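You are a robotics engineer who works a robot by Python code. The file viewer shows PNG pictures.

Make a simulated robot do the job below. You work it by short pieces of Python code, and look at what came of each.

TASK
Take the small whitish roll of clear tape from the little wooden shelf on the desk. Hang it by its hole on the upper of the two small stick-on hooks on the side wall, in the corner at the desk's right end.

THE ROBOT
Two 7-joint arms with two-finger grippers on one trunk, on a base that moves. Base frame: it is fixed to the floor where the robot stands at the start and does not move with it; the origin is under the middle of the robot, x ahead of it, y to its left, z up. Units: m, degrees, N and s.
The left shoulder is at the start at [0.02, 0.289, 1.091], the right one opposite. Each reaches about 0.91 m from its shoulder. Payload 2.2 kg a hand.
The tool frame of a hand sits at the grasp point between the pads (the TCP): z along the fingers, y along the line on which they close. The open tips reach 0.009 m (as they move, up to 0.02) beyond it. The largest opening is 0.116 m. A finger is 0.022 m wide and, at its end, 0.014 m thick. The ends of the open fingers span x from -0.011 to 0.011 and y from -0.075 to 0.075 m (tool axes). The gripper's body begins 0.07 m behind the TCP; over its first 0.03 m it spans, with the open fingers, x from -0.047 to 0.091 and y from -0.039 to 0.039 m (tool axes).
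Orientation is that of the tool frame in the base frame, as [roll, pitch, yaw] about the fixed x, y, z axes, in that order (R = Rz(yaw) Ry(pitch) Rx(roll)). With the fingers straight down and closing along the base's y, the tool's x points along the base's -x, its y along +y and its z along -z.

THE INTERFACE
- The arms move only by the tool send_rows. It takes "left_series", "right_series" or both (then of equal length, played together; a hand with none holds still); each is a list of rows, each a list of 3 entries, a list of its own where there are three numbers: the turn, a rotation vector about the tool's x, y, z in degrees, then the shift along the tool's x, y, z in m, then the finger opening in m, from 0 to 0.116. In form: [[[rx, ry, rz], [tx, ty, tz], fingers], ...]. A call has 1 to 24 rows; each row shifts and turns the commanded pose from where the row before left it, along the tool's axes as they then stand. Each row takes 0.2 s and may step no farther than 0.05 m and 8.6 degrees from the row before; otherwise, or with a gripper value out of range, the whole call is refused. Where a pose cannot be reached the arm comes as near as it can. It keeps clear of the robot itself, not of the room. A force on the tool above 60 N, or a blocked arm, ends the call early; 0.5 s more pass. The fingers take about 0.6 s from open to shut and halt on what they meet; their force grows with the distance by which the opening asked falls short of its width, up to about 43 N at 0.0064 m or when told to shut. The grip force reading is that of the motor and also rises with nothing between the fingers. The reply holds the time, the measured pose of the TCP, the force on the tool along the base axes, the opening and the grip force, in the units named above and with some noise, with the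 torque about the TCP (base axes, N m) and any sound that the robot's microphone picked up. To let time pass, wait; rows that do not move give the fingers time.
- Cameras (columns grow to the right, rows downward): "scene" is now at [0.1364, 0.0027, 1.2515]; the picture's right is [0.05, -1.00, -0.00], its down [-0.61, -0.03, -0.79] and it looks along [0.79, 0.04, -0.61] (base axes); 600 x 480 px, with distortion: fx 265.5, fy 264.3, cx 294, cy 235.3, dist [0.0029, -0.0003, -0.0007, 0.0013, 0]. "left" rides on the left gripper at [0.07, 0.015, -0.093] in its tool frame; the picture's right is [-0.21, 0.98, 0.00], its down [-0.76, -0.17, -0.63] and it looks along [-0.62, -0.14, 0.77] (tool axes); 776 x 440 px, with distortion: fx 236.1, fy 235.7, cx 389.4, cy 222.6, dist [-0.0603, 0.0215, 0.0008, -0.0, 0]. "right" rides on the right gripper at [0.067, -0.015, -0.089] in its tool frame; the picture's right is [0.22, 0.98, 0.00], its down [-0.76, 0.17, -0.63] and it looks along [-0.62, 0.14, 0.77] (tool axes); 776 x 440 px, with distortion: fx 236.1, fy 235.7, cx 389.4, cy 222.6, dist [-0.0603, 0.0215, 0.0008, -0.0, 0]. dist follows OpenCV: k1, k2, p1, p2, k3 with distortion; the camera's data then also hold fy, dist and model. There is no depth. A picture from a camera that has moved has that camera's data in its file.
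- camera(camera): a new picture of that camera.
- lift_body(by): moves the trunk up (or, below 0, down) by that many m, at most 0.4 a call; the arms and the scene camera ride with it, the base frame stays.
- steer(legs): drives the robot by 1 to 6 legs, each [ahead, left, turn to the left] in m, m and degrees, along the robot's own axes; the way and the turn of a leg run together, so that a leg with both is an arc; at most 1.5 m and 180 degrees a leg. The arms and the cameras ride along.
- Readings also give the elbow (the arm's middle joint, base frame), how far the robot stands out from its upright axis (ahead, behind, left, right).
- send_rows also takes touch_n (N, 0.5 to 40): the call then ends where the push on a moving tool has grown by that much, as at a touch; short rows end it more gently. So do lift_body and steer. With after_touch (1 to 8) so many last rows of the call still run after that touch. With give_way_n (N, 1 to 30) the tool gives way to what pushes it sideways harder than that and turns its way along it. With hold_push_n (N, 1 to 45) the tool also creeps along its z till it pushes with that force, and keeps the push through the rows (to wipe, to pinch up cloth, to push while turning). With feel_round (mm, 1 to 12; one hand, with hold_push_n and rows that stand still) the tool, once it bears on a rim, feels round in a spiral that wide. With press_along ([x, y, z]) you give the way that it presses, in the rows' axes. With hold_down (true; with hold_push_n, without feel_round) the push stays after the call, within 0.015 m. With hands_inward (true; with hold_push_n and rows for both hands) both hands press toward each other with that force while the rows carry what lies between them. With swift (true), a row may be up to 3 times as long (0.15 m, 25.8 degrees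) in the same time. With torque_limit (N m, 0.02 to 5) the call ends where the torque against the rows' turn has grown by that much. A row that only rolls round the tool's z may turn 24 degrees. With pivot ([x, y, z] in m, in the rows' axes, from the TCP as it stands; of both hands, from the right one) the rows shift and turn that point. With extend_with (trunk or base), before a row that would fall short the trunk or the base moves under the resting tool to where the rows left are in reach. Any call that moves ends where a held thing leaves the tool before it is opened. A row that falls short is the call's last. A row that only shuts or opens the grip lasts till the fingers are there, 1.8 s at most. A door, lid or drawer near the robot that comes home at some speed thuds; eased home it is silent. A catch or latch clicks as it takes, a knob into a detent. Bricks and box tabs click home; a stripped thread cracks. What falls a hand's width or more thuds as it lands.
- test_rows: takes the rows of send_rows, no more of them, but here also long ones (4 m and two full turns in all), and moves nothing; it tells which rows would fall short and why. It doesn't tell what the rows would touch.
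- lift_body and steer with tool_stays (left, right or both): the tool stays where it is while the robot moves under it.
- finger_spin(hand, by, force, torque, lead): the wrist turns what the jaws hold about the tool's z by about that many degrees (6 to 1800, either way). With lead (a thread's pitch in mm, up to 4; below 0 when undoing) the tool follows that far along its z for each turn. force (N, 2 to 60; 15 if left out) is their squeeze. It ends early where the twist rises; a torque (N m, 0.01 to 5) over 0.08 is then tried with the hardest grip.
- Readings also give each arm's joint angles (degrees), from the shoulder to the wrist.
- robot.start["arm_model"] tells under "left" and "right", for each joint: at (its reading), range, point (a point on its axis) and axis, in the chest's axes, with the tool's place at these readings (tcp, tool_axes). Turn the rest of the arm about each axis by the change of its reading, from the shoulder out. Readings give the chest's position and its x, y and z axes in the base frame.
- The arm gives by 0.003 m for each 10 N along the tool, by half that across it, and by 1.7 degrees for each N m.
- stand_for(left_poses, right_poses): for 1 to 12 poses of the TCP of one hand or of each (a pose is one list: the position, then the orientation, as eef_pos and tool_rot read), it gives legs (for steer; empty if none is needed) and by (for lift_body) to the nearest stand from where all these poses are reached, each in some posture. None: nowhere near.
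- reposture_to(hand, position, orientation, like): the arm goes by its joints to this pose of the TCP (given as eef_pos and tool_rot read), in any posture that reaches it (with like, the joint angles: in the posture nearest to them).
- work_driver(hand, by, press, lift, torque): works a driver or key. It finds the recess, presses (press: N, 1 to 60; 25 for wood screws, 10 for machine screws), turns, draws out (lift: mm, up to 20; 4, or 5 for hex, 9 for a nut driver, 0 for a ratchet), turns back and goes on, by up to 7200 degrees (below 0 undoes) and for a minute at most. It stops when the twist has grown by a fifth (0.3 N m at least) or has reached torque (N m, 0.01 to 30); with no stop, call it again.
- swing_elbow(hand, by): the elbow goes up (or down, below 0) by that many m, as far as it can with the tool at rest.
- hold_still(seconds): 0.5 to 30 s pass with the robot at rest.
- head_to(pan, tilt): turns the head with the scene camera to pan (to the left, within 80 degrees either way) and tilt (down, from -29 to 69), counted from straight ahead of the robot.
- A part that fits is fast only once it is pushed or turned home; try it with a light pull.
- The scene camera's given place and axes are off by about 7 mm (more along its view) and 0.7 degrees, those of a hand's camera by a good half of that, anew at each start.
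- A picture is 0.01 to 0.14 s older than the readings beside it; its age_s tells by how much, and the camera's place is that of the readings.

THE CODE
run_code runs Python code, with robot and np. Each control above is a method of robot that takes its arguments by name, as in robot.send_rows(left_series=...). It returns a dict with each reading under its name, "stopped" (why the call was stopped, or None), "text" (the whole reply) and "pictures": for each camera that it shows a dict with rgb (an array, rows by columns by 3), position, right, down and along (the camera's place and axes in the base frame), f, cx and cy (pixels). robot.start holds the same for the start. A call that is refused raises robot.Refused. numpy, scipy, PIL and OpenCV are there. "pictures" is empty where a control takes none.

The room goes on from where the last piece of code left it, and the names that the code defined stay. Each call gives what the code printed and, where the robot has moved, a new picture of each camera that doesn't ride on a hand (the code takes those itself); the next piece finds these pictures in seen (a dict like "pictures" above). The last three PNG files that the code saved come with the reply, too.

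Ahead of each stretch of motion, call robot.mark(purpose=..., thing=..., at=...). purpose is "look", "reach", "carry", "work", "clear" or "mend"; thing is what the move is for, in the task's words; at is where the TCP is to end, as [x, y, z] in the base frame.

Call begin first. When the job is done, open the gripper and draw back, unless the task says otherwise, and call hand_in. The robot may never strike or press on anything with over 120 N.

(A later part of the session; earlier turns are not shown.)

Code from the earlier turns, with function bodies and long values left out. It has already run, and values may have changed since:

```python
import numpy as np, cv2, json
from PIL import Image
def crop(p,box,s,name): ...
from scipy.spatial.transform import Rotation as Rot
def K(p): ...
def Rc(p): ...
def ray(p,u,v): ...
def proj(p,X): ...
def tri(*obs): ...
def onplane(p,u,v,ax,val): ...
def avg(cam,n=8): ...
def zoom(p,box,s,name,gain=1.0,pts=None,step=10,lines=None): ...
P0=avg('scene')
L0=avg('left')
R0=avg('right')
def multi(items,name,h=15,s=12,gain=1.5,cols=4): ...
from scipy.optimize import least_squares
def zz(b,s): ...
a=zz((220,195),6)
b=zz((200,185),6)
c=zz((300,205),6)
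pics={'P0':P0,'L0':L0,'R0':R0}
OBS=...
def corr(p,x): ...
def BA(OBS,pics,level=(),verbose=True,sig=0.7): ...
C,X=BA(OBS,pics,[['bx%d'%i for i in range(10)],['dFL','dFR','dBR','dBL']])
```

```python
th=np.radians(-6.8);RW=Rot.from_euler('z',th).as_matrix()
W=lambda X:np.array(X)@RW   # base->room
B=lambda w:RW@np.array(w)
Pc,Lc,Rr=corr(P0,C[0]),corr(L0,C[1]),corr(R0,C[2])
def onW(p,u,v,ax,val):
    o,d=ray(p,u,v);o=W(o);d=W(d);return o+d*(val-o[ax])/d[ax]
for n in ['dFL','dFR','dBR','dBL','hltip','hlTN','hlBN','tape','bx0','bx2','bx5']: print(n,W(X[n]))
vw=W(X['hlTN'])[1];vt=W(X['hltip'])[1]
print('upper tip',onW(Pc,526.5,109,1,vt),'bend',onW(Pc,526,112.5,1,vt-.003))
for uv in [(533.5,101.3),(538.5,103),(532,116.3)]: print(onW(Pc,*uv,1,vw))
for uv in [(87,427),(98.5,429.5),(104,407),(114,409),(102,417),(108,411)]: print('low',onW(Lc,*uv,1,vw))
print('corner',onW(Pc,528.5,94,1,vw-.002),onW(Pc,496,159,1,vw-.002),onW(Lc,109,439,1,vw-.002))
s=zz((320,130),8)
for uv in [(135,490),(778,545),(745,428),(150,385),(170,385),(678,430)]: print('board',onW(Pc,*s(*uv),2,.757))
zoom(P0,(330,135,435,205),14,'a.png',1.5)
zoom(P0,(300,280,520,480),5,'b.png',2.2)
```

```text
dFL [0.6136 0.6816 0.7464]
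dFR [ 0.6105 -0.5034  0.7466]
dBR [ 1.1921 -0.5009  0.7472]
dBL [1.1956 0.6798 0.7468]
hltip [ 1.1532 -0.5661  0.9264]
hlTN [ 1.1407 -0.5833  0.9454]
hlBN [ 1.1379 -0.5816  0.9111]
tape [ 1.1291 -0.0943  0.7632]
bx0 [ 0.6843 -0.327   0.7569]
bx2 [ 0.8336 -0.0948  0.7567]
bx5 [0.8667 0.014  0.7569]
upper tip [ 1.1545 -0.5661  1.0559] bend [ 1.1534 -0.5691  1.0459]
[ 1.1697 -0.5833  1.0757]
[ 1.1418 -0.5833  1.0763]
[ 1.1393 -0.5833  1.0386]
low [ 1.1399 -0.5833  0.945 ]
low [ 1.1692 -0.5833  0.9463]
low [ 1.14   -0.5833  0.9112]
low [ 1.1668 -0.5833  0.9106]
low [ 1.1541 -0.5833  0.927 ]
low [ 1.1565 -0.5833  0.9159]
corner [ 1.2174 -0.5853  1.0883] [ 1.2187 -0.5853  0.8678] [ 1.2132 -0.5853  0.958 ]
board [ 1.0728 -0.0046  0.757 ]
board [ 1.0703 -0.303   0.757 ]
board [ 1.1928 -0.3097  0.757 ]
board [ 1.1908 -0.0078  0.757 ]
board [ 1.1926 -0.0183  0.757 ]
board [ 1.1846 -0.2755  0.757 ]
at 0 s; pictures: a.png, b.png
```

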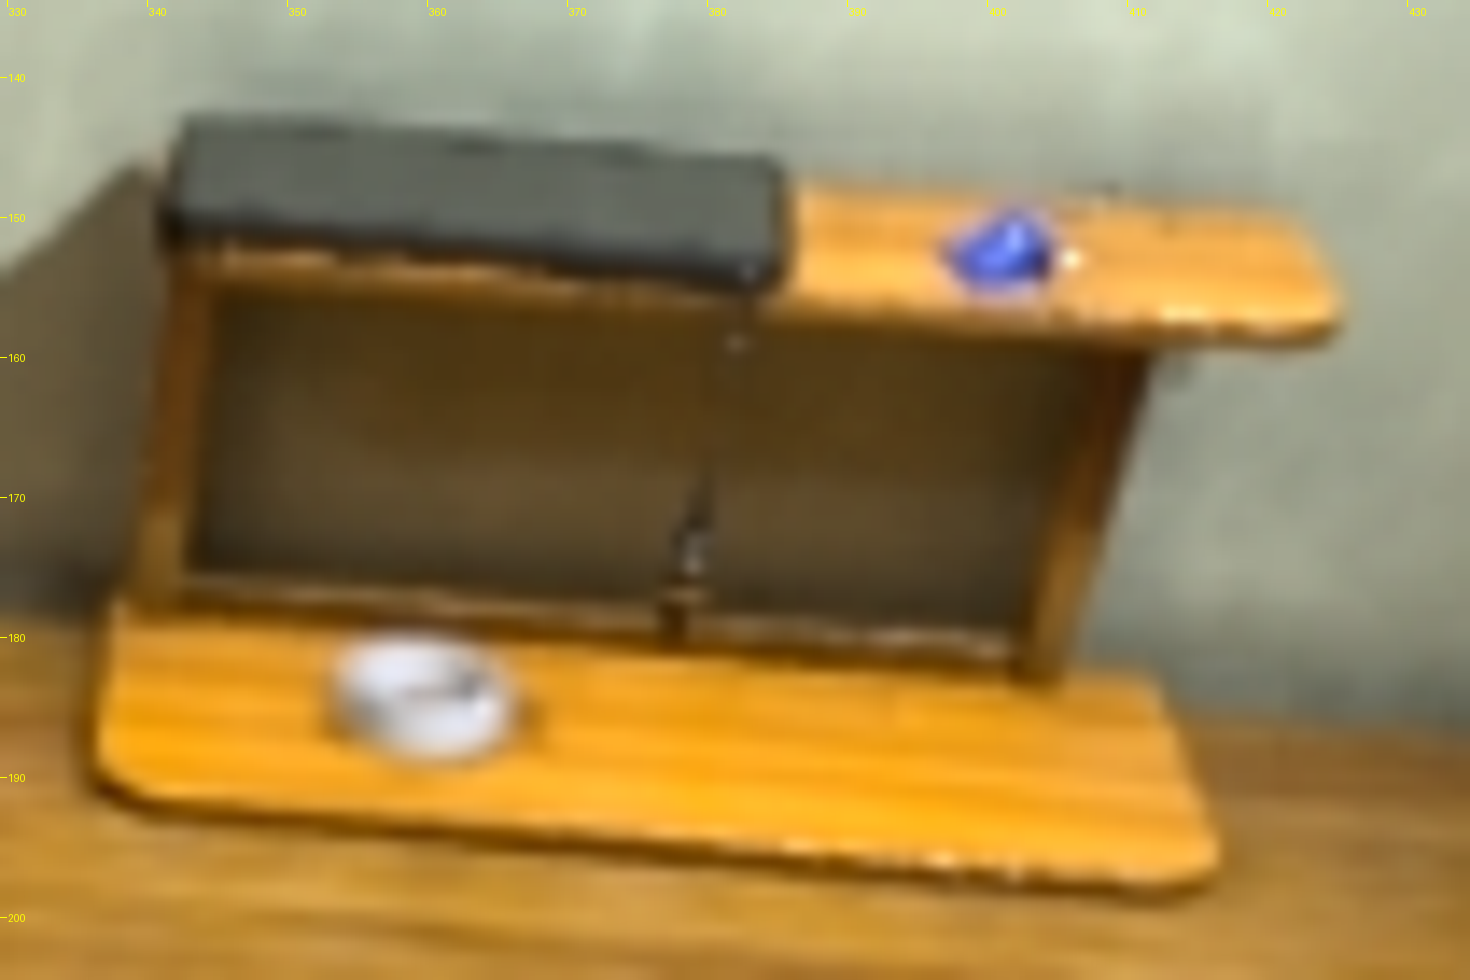

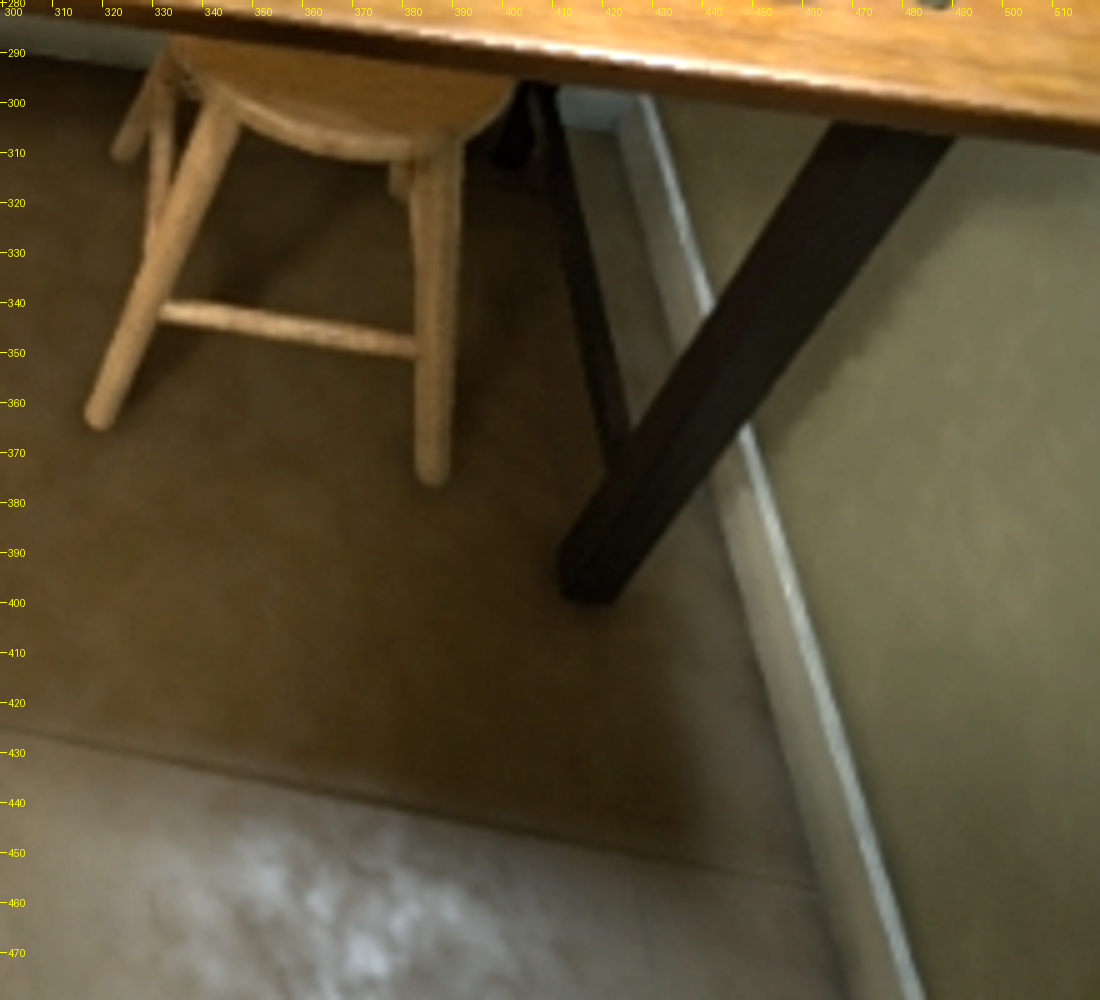

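```python
for ub in (1.19,1.2):
    tb=onW(Pc,410,149.3,0,ub);print('top back',tb,'front',onW(Pc,410,157.3,2,tb[2]),onW(Pc,425,157.5,2,tb[2]),onW(Pc,421.5,150,2,tb[2]),onW(Pc,360,154,2,tb[2]))
print('stool feet',onW(Pc,319,365,2,0),onW(Pc,386,376,2,0),'desk leg',onW(Pc,412,399,2,0),onW(Pc,189,359,2,0),'skirting',onW(Pc,463,457,2,0))
print('seat',onW(Pc,374,309,2,.45))
print('wheels',onW(Rr,550,52,2,0.03),onW(Rr,445,20,2,0.03),onW(Rr,535,40,2,0.2))
print('tape w',onW(Lc,298.3,336,2,.765),onW(Lc,316.5,336.5,2,.765))
def Rgrasp(al):
    al=np.radians(al);z=np.array([np.cos(al),0,-np.sin(al)]);y=np.array([0,1.,0]);return np.array([np.cross(y,z),y,z]).T
def Rhang(al,be): return Rot.from_euler('y',be,degrees=True).as_matrix()@Rot.from_euler('x',-90,degrees=True).as_matrix()@Rgrasp(al)
def pose(w,R): return list(B(w))+list(Rot.from_matrix(RW@R).as_euler('xyz',degrees=True))
print(Rhang(50,0),Rhang(50,30))
for be in (0,30):
    r=robot.stand_for(right_poses=[pose([1.125,-.094,.78],Rgrasp(50)),pose([1.15,-.56,1.04],Rhang(50,be))]);print(r['text'])
```

```text
top back [ 1.19   -0.2624  0.8951] front [ 1.1069 -0.2484  0.8951] [ 1.1141 -0.3006  0.8951] [ 1.1898 -0.3039  0.8951] [ 1.1083 -0.0742  0.8951]
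top back [ 1.2    -0.265   0.8917] front [ 1.1161 -0.2509  0.8917] [ 1.1234 -0.3036  0.8917] [ 1.1998 -0.3068  0.8917] [ 1.1175 -0.075   0.8917]
stool feet [ 0.7566 -0.0133  0.    ] [ 0.7576 -0.3197  0.    ] desk leg [ 0.6774 -0.4193 -0.    ] [0.6813 0.6043 0.    ] skirting [ 0.5045 -0.5693  0.    ]
seat [ 0.7713 -0.1838  0.45  ]
wheels [0.2347 0.2623 0.03  ] [ 0.2877 -0.1444  0.03  ] [0.2524 0.1037 0.2   ]
tape w [ 1.1207 -0.1177  0.765 ] [ 1.1276 -0.0668  0.765 ]
[[-0.766   0.      0.6428]
 [-0.6428  0.     -0.766 ]
 [-0.     -1.     -0.    ]] [[-0.6634 -0.5     0.5567]
 [-0.6428  0.     -0.766 ]
 [ 0.383  -0.866  -0.3214]]
legs: [[0.45, 0.0, 0.0]]
by: 0.0
legs: [[0.45, 0.0, 0.0]]
by: 0.0
at 0 s; pictures: scene
```

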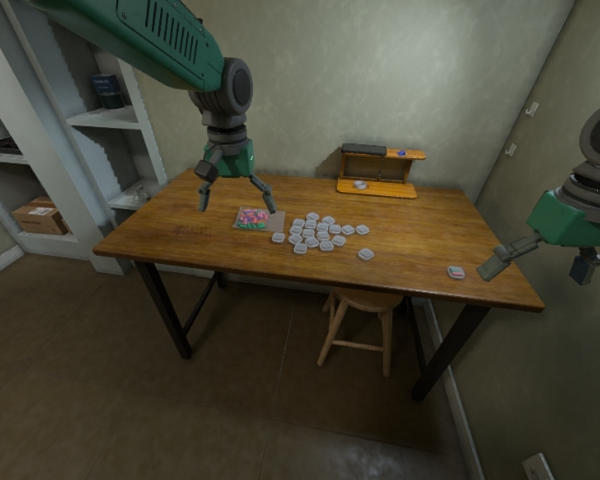

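```python
zoom(R0,(380,0,700,90),4,'a.png',2.2)
def cur(r,h='right'):
    return np.array(r[h+'_eef_pos']),Rot.from_euler('xyz',r[h+'_tool_rot'],degrees=True).as_matrix()
def torows(p,R,poses):
    rows=[]
    for p2,R2,g in poses:
        rows.append([Rot.from_matrix(R.T@R2).as_rotvec(degrees=True).tolist(),(R.T@(p2-p)).tolist(),float(g)]);p,R=p2,R2
    return rows
p,R=cur(robot.start)
for d in (.32,.35,.38):
    o=np.array([d,0,0])
    ps=[([1.05,-.094,.85],Rgrasp(48)),([1.125,-.094,.78],Rgrasp(48)),([1.03,-.094,.82],Rgrasp(48)),([1.1,-.48,1.04],Rhang(48,0)),([1.15,-.56,1.04],Rhang(48,0))]
    rows=torows(p,R,[(B(w)-o,RW@Q,.08) for w,Q in ps])
    print(d,robot.test_rows(right_series=rows)['text'])
```

```text
0.32 every row is in reach
0.35 every row is in reach
0.38 every row is in reach
at 0 s; pictures: scene, a.png
```

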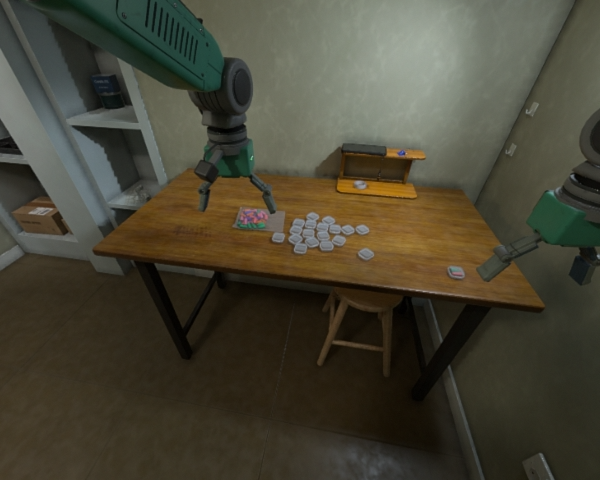

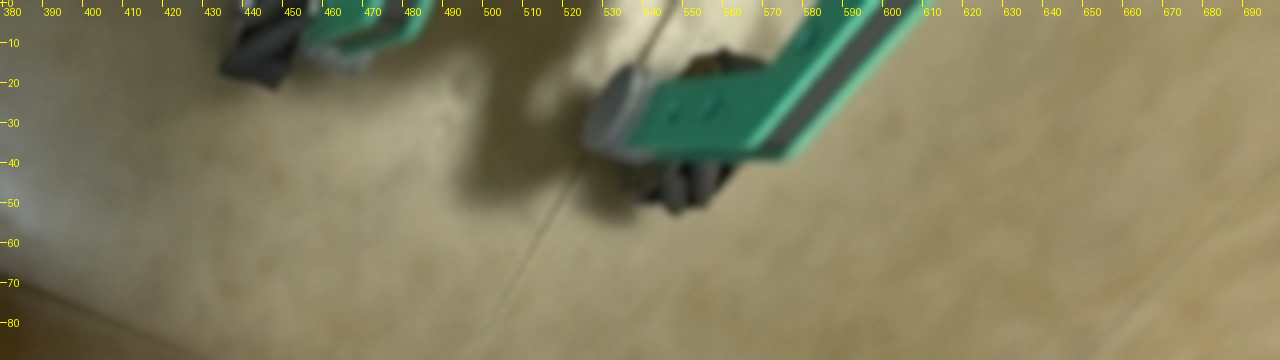

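```python
robot.mark(purpose='reach',thing='roll of clear tape',at=[0.763,-0.345,0.973])
r=robot.steer(legs=[[0.34,0,0]]);print(r['text'])
robot.mark(purpose='look',thing='roll of clear tape and upper hook',at=list(r['right_eef_pos']))
r=robot.head_to(pan=-30,tilt=28);print(r['text']);last=r
P1=avg('scene');L1=avg('left');R1=avg('right')
crop(P1,(0,0,600,480),2,'a.png');crop(L1,(0,0,776,440),2,'b.png');crop(R1,(0,0,776,440),2,'c.png')
```

```text
clock: 2.3
left_eef_pos: [0.91, 0.1243, 0.9874]
left_tool_rot: [179.9, 0.0, 180.0]
left_contact_force: [-0.7, 0.3, -0.1]
left_moment: [-0.01, 0.01, 0.0]
left_width: 0.1144
left_grasp_force: 0.0
left_joint angles: [138.7, -7.6, 16.8, 79.1, -6.4, -59.3, 20.9]
left_elbow: [0.6196, 0.2338, 1.3404]
right_eef_pos: [0.7611, -0.3457, 0.9748]
right_tool_rot: [179.7, 0.0, 180.0]
right_contact_force: [-1.0, 0.2, 0.5]
right_moment: [0.0, -0.04, -0.01]
right_width: 0.1142
right_grasp_force: 0.1
right_joint angles: [159.7, 19.7, 4.0, 118.3, -28.6, -45.1, 17.9]
right_elbow: [0.509, -0.4101, 1.4043]
trunk travel left (down, up): [-0.234, 0.256]
robot x, y, heading: [0.3368, 0.0006, -0.1]
stands out: [0.624, 0.303, 0.351, 0.48]
chest position: [0.343, -0.0028, 1.0906]
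chest axes: [[1.0, -0.0001, -0.0031], [0.0001, 1.0, 0.0016], [0.0031, -0.0016, 1.0]]
head pan, tilt: [2.9, 37.3]
clock: 3.7
left_eef_pos: [0.9105, 0.1245, 0.9862]
left_tool_rot: [179.9, -0.1, 180.0]
left_contact_force: [0.5, 0.0, 0.4]
left_moment: [0.05, -0.02, -0.02]
left_width: 0.1144
left_grasp_force: 0.0
left_joint angles: [138.5, -7.7, 16.7, 78.9, -6.4, -59.4, 20.8]
left_elbow: [0.6189, 0.2308, 1.3399]
right_eef_pos: [0.7618, -0.3458, 0.974]
right_tool_rot: [179.7, -0.1, 180.0]
right_contact_force: [0.1, 0.6, -0.2]
right_moment: [0.03, -0.01, -0.02]
right_width: 0.1142
right_grasp_force: 0.1
right_joint angles: [159.6, 19.7, 4.0, 118.2, -28.6, -45.1, 17.9]
right_elbow: [0.509, -0.4101, 1.4043]
trunk travel left (down, up): [-0.234, 0.256]
robot x, y, heading: [0.3364, 0.0006, -0.1]
stands out: [0.625, 0.303, 0.351, 0.48]
chest position: [0.3434, -0.0029, 1.0906]
chest axes: [[1.0, -0.0001, -0.004], [0.0001, 1.0, 0.0016], [0.004, -0.0016, 1.0]]
head pan, tilt: [-30.0, 28.0]
at 4 s; pictures: scene, a.png, b.png, c.png
```

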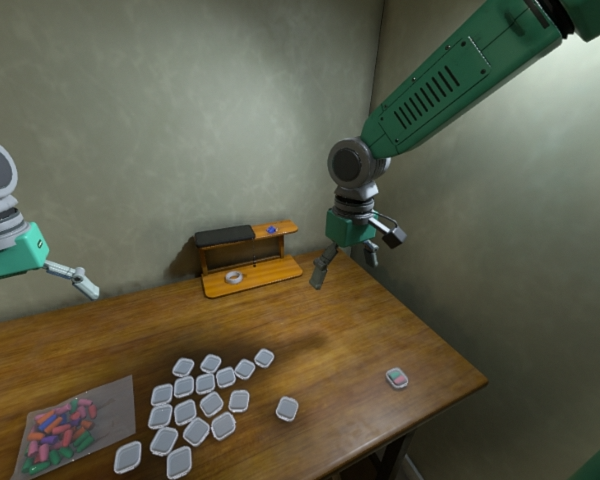

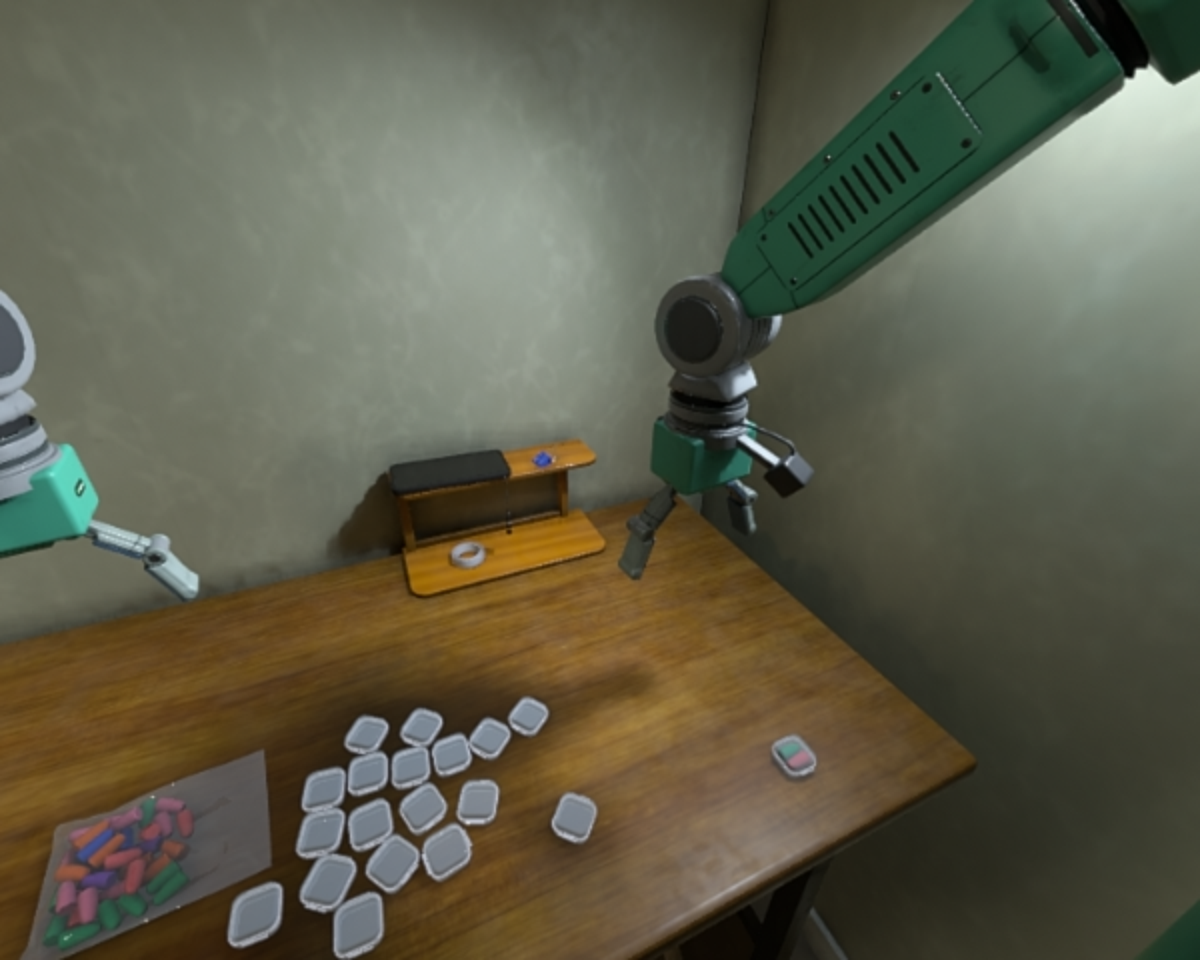

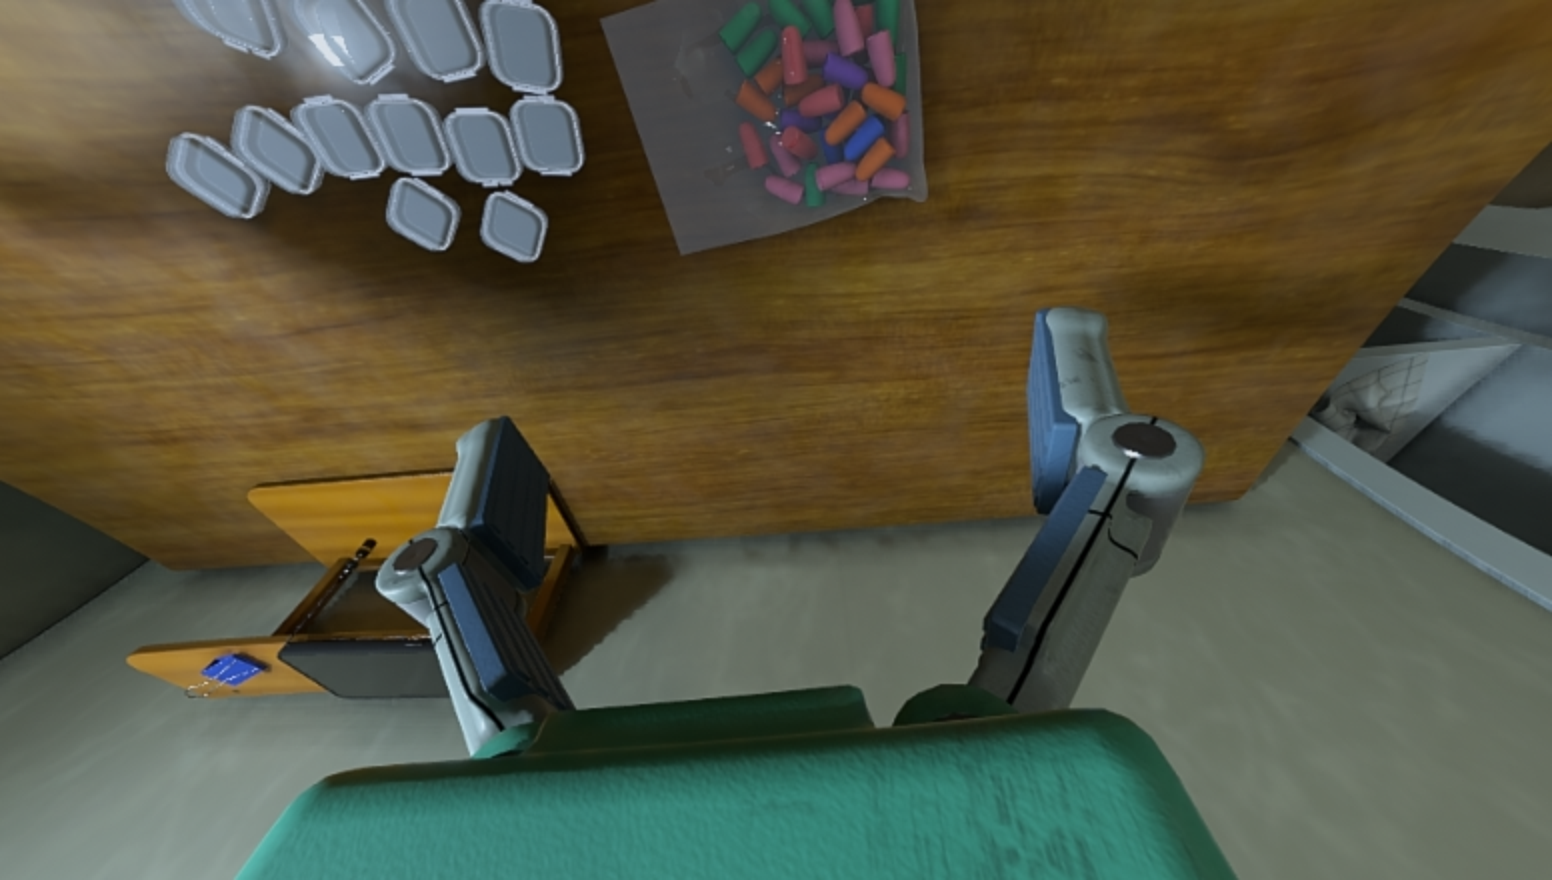

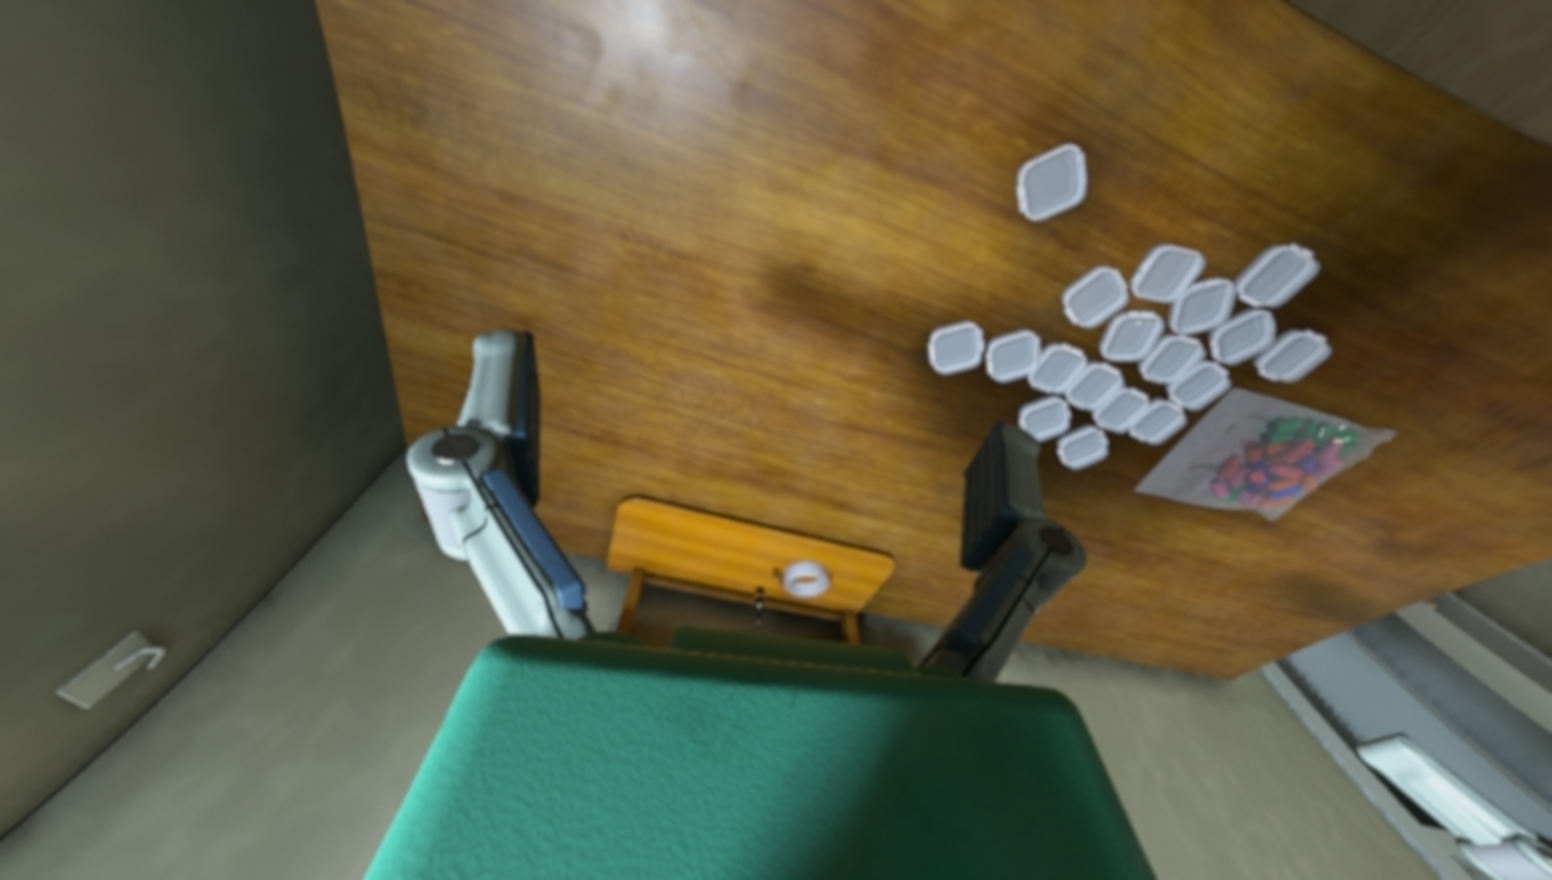

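```python
zoom(P1,(188,212,312,305),11,'a.png',1.6)
zoom(R1,(295,240,455,330),9,'b.png',1.3)
zoom(L1,(55,225,305,355),6,'c.png',1.8)
```

```text
at 4 s; pictures: a.png, b.png, c.png
```

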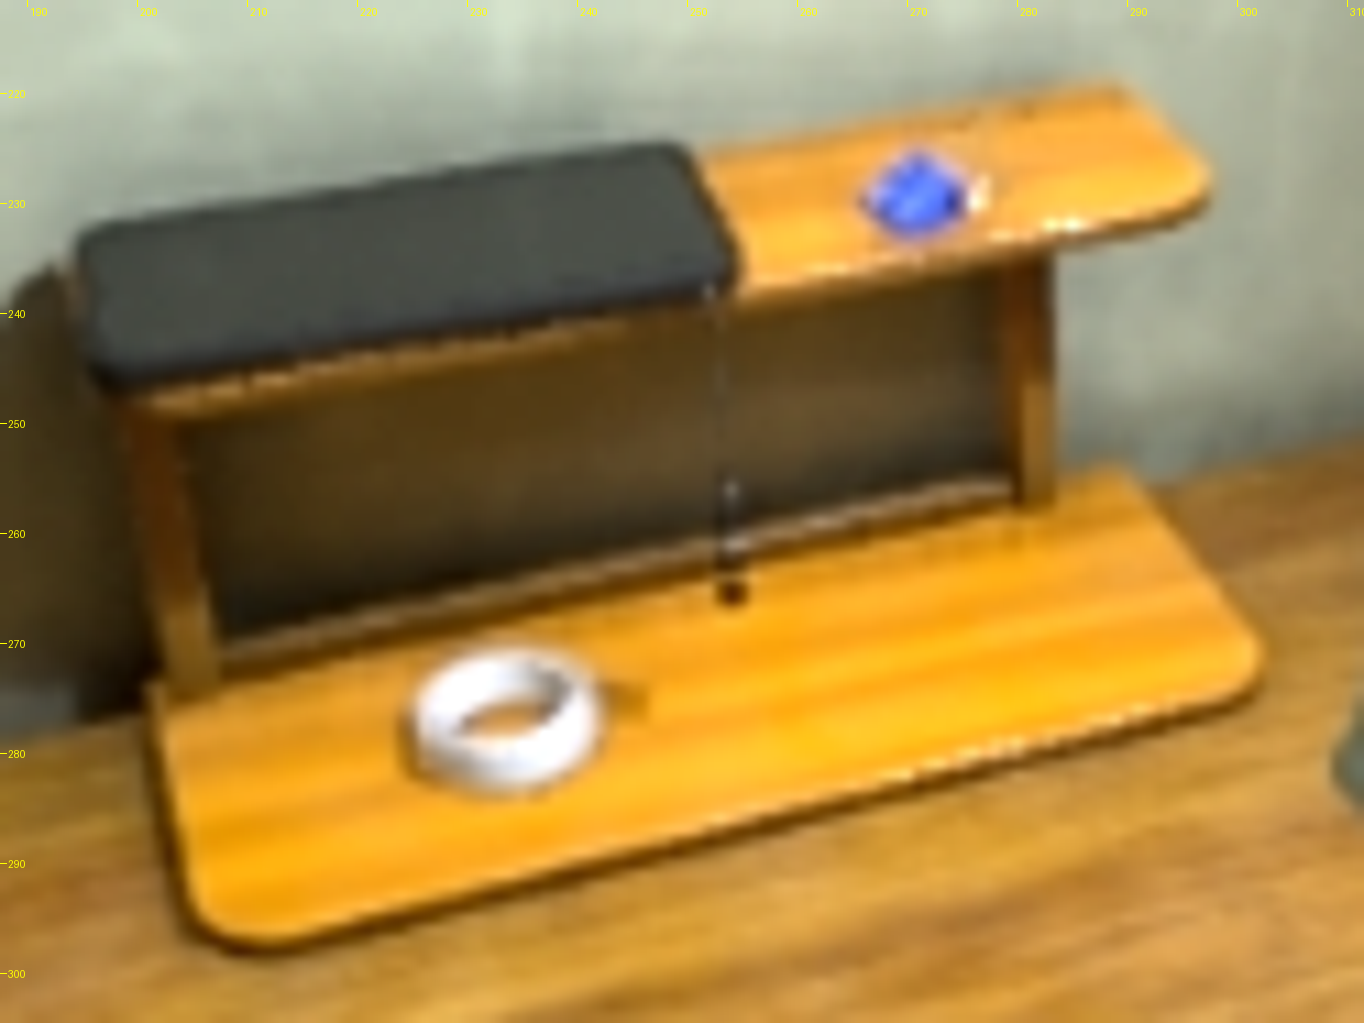

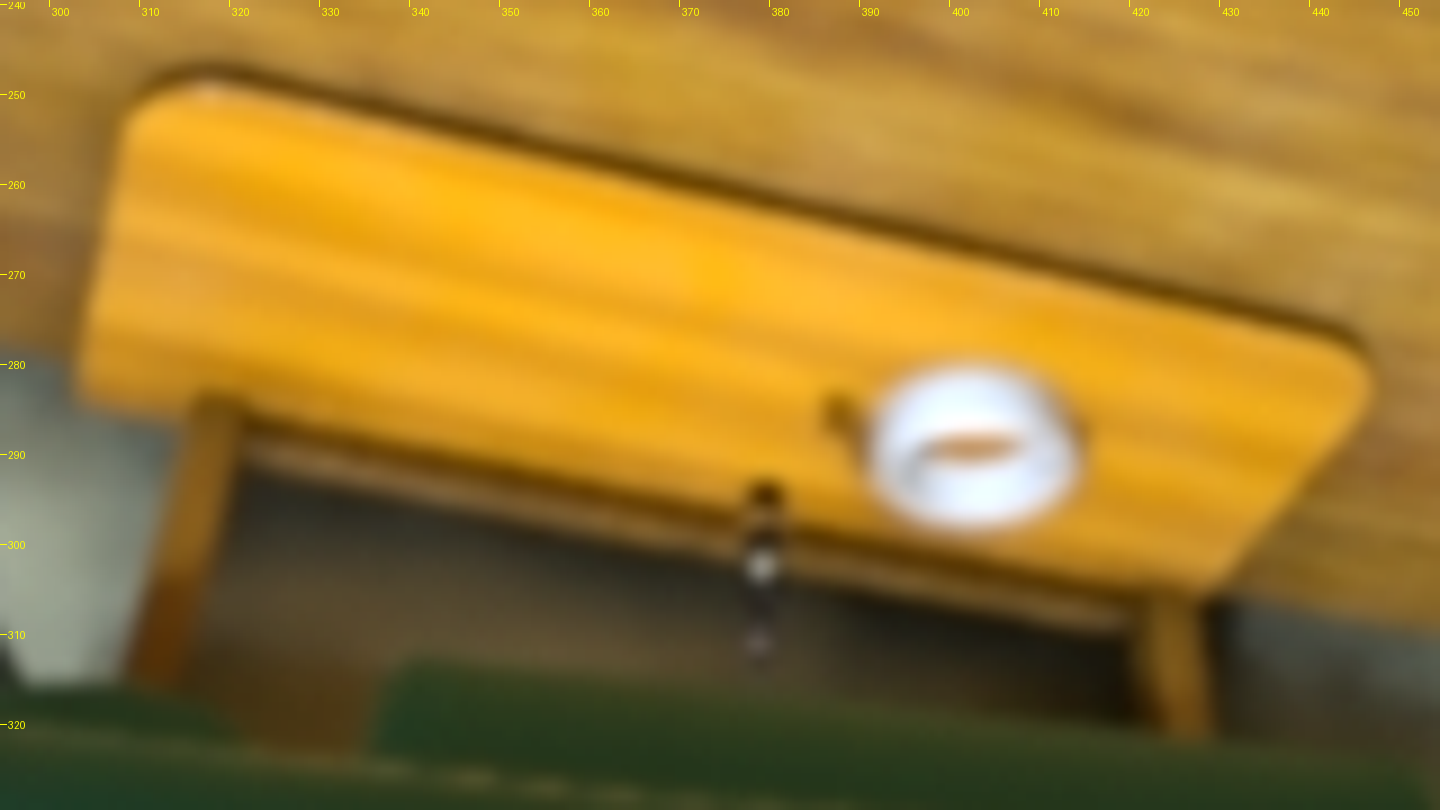

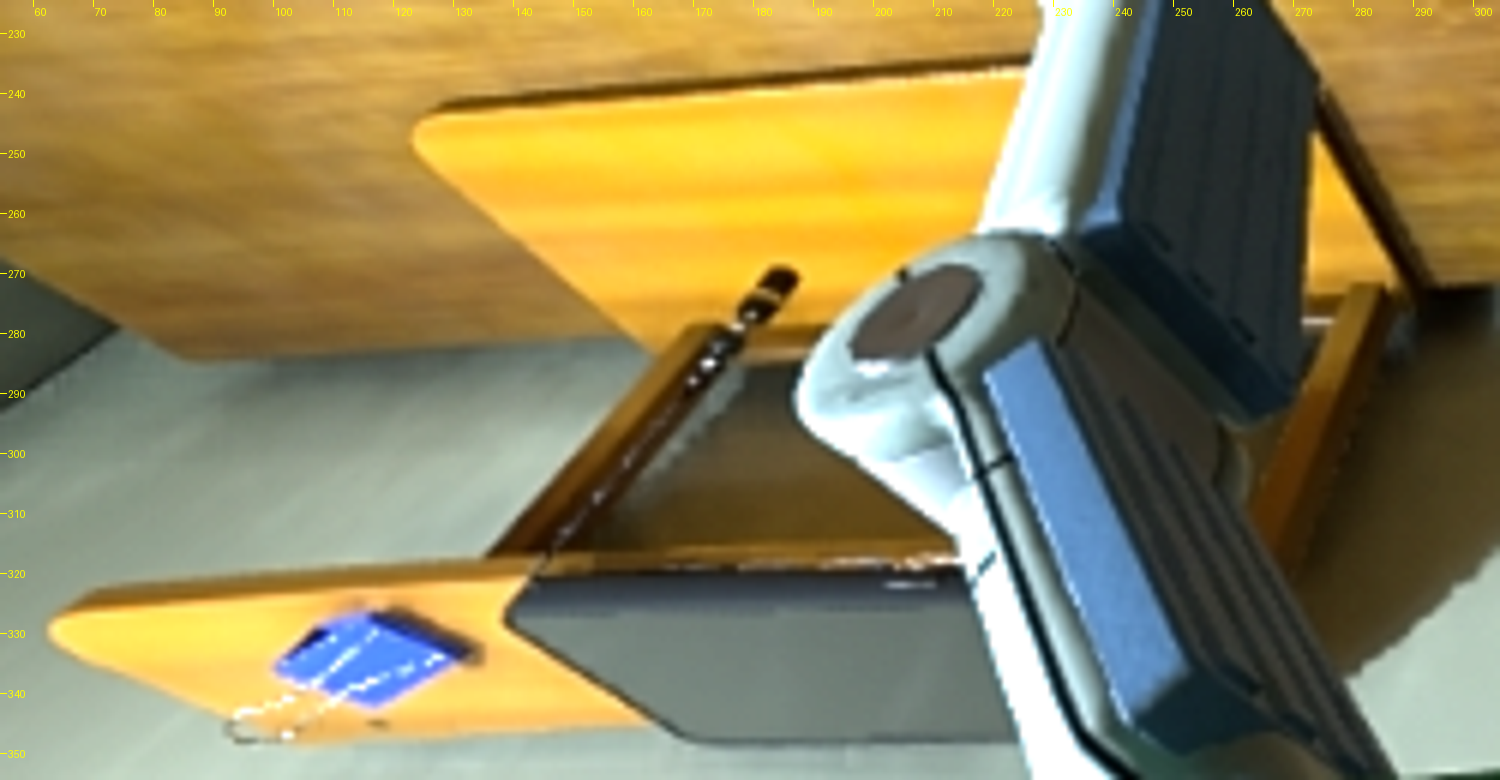

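```python
pics.update(P1=P1,L1=L1,R1=R1)
h=zz((0,0),2);a=zz((188,212),11);b=zz((295,240),9);c=zz((55,225),6)
def add(n,**k): OBS.setdefault(n,{}).update(k)
add('bx0',P1=h(794,757));add('bx1',P1=h(574.5,818),R1=h(1052,182.5));add('bx2',P1=h(528,717),R1=h(956,348.5),L1=h(218,176))
add('bx3',P1=h(490,738),R1=h(1013,357),L1=h(278,150));add('bx4',P1=h(478,802),R1=h(1095,297.5));add('bx5',P1=h(421.5,727.5),R1=h(1044.5,419),L1=h(423,214));add('bx6',P1=h(366.5,734),R1=h(1083,448),L1=h(514,227))
add('bx7',P1=h(255.5,915),R1=h(1292.5,356));add('bx8',P1=h(358.5,925),R1=h(1278,276.5))
add('bag2',P1=h(264,750.5),L1=h(681,254.5),R1=h(1135,490))
add('dFR',P1=h(976,762));add('dBR',P1=h(678,497.5),L1=c(185,362));add('dBL',L1=h(1240,498),R1=h(1231,678))
add('tape',P1=a(507,720),R1=b(973,447))
add('charm',P1=a(732,593),R1=b(766,496),L1=c(779,281))
add('charmtop',P1=a(710,291),L1=c(533,572))
add('postR',P1=a(1035,507),R1=b(218,397),L1=c(703,324),P0=(403.2,183.3))
add('topBR',P1=a(1122,84),L1=c(255,744),P0=(421.5,149.8))
add('hltip',R1=h(152.5,666));add('hlTN',R1=h(58,692));add('hlBN',R1=h(134,632))
del OBS['dBR']['P1']
C,X=BA(OBS,pics,[['bx%d'%i for i in range(10)],['dFL','dFR','dBR','dBL']])
for n in ['dFL','dFR','dBR','dBL','hltip','hlTN','hlBN','tape','charm','charmtop','postR','topBR']: print(n,W(X[n]))
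cc=lambda p,i:corr(p,C[i])
print('top front',onW(cc(P1,0),*a(400,356),2,X['topBR'][2]))
zoom(R1,(20,305,95,365),12,'a.png',1.8)
```

```text
29.525584344314865
[[  4.42    -2.0299  -6.3267]
 [  4.1889   0.5081  11.8773]
 [  1.7433  -3.0614 -12.1539]] [[-0.3926  0.8075 -0.1313]
 [-0.1131  0.2509  0.1363]
 [-0.5816  0.147   0.0116]]
bx0 [ 0.643  -0.41    0.7541] {'P0': [-0.2, 0.2], 'L0': [-0.5, -0.2], 'R0': [0.1, -0.1], 'P1': [-0.5, -0.5]}
bx1 [ 0.7032 -0.1863  0.755 ] {'P0': [0.3, -0.0], 'R0': [0.3, -0.1], 'P1': [-0.1, -0.2], 'R1': [-0.0, -0.1]}
bx2 [ 0.8209 -0.1949  0.7556] {'P0': [-0.0, -0.3], 'R0': [0.2, 0.2], 'P1': [0.2, -0.5], 'R1': [-0.1, -0.3], 'L1': [0.2, -0.2]}
bx3 [ 0.8172 -0.1485  0.7559] {'P0': [-0.0, -0.3], 'R0': [-0.2, 0.3], 'L0': [-0.7, 0.4], 'P1': [-0.1, 0.0], 'R1': [0.1, -0.4], 'L1': [0.5, -0.2]}
bx4 [ 0.7615 -0.1147  0.7549] {'P0': [-0.0, -0.1], 'R0': [0.3, 0.2], 'L0': [-0.1, -0.1], 'P1': [0.0, -0.0], 'R1': [-0.1, -0.0]}
bx5 [ 0.8659 -0.0901  0.7558] {'P0': [0.1, -0.2], 'R0': [0.3, -0.4], 'L0': [-0.6, -0.2], 'P1': [0.1, -0.1], 'R1': [0.1, 0.3], 'L1': [0.2, 0.0]}
bx6 [ 0.8865 -0.0378  0.7558] {'P0': [0.2, -0.1], 'R0': [0.5, 0.1], 'L0': [-0.5, 0.3], 'P1': [0.2, 0.3], 'R1': [-0.2, -0.0], 'L1': [0.3, -0.0]}
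bx7 [0.7666 0.069  0.7555] {'P0': [0.1, -0.3], 'L0': [0.1, -0.0], 'P1': [0.1, 0.1], 'R1': [-0.0, -0.0]}
bx8 [0.718  0.0003 0.7564] {'P0': [0.0, 0.1], 'L0': [-0.2, 0.4], 'P1': [-0.4, 0.3], 'R1': [-0.3, -0.2]}
bx9 [ 0.7344 -0.0758  0.7552] {'P0': [-0.1, -0.0], 'L0': [-0.1, 0.0]}
bag1 [0.8093 0.2201 0.7589] {'P0': [-0.2, 0.1], 'L0': [-0.1, 0.0], 'R0': [-0.0, 0.1]}
bag2 [0.9289 0.0584 0.7472] {'P0': [0.5, -0.1], 'L0': [-0.3, 0.5], 'P1': [-0.1, -0.1], 'L1': [0.5, -0.5], 'R1': [-0.3, -0.0]}
dFL [0.6947 0.608  0.7443] {'P0': [-0.2, 0.0], 'L0': [-0.1, -0.2], 'R0': [-0.2, 0.6]}
dFR [ 0.5465 -0.5781  0.744 ] {'P0': [0.1, 0.1], 'R0': [0.4, -0.1], 'P1': [0.3, -0.6]}
dBR [ 1.1349 -0.6502  0.7451] {'P0': [0.3, -0.0], 'L0': [0.2, -0.2], 'L1': [0.0, -0.1]}
dBL [1.28   0.5366 0.744 ] {'P0': [-0.5, 0.2], 'L0': [-1.0, -0.2], 'L1': [0.5, 0.0], 'R1': [-0.1, 0.4]}
hltip [ 1.0849 -0.708   0.9273] {'P0': [-0.0, 0.3], 'L0': [0.2, -0.2], 'R0': [0.7, -0.1], 'R1': [-0.4, 0.3]}
hlTN [ 1.0716 -0.7245  0.9468] {'P0': [0.1, 0.5], 'L0': [0.5, 0.5], 'R0': [0.5, -0.0], 'R1': [-0.3, -0.1]}
hlBN [ 1.0694 -0.7232  0.912 ] {'P0': [-0.2, -0.1], 'L0': [0.1, -0.1], 'R0': [-0.0, 0.3], 'R1': [-0.1, -0.2]}
tape [ 1.1221 -0.2326  0.761 ] {'P0': [0.1, 0.0], 'L0': [0.1, 0.4], 'P1': [-0.1, 0.2], 'R1': [-0.1, -0.2]}
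charm [ 1.0898 -0.2903  0.8047] {'P1': [-0.0, 0.1], 'R1': [-0.1, 0.2], 'L1': [-0.0, -0.1]}
charmtop [ 1.0911 -0.2915  0.8969] {'P1': [0.2, 0.8], 'L1': [0.0, 0.4]}
postR [ 1.1504 -0.4179  0.7559] {'P1': [0.2, 0.2], 'R1': [0.3, 0.0], 'L1': [0.1, 0.3], 'P0': [0.5, 0.1]}
topBR [ 1.1518 -0.449   0.8976] {'P1': [-0.2, 0.2], 'L1': [0.0, -0.0], 'P0': [0.3, -0.1]}
dFL [0.6178 0.686  0.7443]
dFR [ 0.6111 -0.5093  0.744 ]
dBR [ 1.2039 -0.5112  0.7451]
dBL [1.2075 0.6844 0.744 ]
hltip [ 1.1611 -0.5745  0.9273]
hlTN [ 1.1498 -0.5925  0.9468]
hlBN [ 1.1475 -0.5915  0.912 ]
tape [ 1.1418 -0.0981  0.761 ]
charm [ 1.1165 -0.1593  0.8047]
charmtop [ 1.1179 -0.1603  0.8969]
postR [ 1.1918 -0.2788  0.7559]
topBR [ 1.1968 -0.3094  0.8976]
top front [ 1.1194 -0.08    0.8976]
at 4 s; pictures: a.png
```

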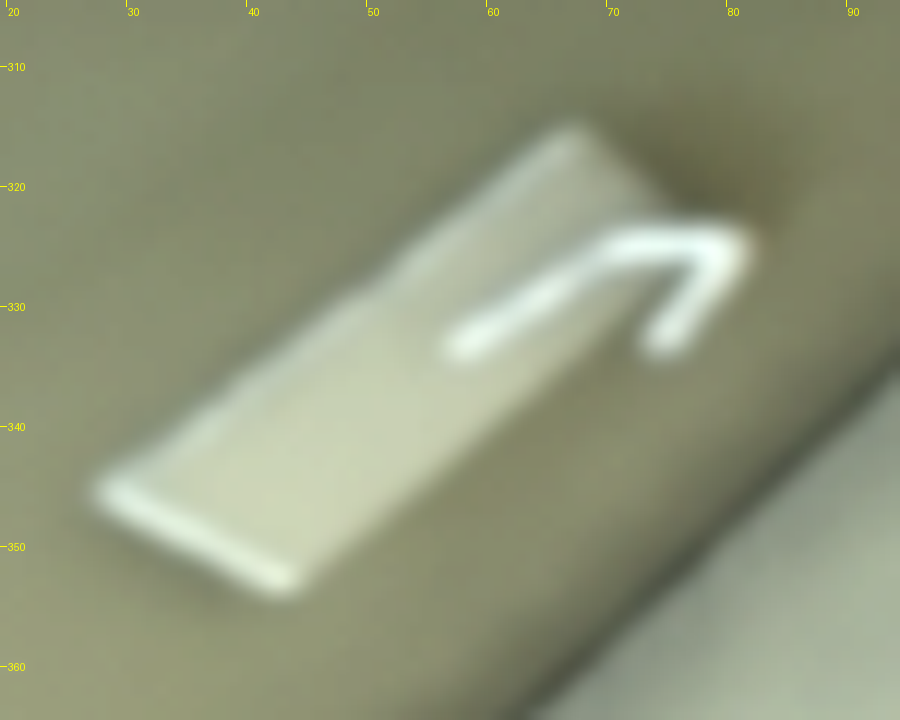

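```python
q=cc(R1,2);uh=W(X['hltip'])[0]
for n,uv in dict(stemtop=(58,333.3),stembot=(70.5,325),bend=(80,325),tip=(75,332.3)).items(): print(n,onW(q,*uv,0,uh))
from scipy.spatial.transform import Slerp
from scipy.interpolate import CubicSpline
def nowW(r=None):
    p,R=cur(r or last);return W(p),RW.T@R
def bez(ctrl,t):
    P=[np.array(c,float) for c in ctrl]
    while len(P)>1: P=[(1-t)*P[i]+t*P[i+1] for i in range(len(P)-1)]
    return P[0]
def ease(t,k=.7): return (1-k)*t+k*(3*t*t-2*t**3)
def path(ctrl,Ra,Rb,g0,g1,n,r0=0.,r1=1.):
    sl=Slerp([0,1],Rot.from_matrix([Ra,Rb]));out=[]
    for i in range(1,n+1):
        t=ease(i/n);tr=ease(float(np.clip((i/n-r0)/(r1-r0),0,1)),.5)
        out.append((bez(ctrl,t),sl(tr).as_matrix(),g0+(g1-g0)*t))
    return out
def chk(rows): print(len(rows),'rows; max turn %.1f shift %.3f'%(max(np.linalg.norm(r[0]) for r in rows),max(np.linalg.norm(r[1]) for r in rows)))
def show(r):
    p,R=nowW(r);print('stopped',r['stopped'],'W',p,'rpy',Rot.from_matrix(R).as_euler('xyz',degrees=True).round(1),'F',W(r['right_contact_force']).round(1),'w',r['right_width'],r['right_grasp_force'],'q',r['right_joint angles'],'elbow',W(r['right_elbow']),'chest',r['chest position'])
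    for l in r['text'].split('\n'):
        if l.split(':')[0] not in robot.start: print('  >',l)
AL=44;Rz=lambda d:Rot.from_euler('z',d,degrees=True).as_matrix()
RG=Rz(-10)@Rgrasp(AL);dirh=Rz(-10)[:,0]
tape=W(X['tape'])
pre=tape-0.075*dirh;pre[2]=0.805
p0,Q0=nowW()
ps=path([p0,[.93,-.12,.93],pre-.07*dirh+[0,0,.03],pre],Q0,RG,.114,.068,14)
rows=torows(p0,Q0,ps);chk(rows)
t=robot.test_rows(right_series=torows(p0,Q0,ps+[(np.r_[tape[:2],.775],RG,.068)]))['text'];print(t)
if 'every row' in t:
    robot.mark(purpose='reach',thing='roll of clear tape',at=B(pre).tolist())
    last=robot.send_rows(right_series=rows);show(last);cmd=(pre,RG);print(pre)
    P2=avg('scene');R2=avg('right');L2=avg('left');r2=last
    crop(R2,(0,0,776,440),2,'a.png');zoom(P2,(330,120,400,220),10,'b.png',1.5);zoom(L2,(55,125,355,355),4,'c.png',1.5)
```

```text
stemtop [ 1.1611 -0.5893  0.9292]
stembot [ 1.1611 -0.5872  0.9184]
bend [ 1.1611 -0.5784  0.9175]
tip [ 1.1611 -0.5753  0.9267]
14 rows; max turn 4.4 shift 0.039
every row is in reach
stopped None W [ 1.0677 -0.0869  0.8056] rpy [-179.6   46.1  170.5] F [ 0.3 -0.8 -0.6] w 0.0665 0.0 q [115.0, -8.6, 8.6, 80.9, -112.3, -25.1, 131.3] elbow [ 0.7216 -0.1434  1.2161] chest [0.3446, 0.0004, 1.0899]
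  > right joints allow a turn about the tool's z of: [100.0, -60.0]
[ 1.0679 -0.0851  0.805 ]
at 9 s; pictures: scene, a.png, b.png, c.png
```

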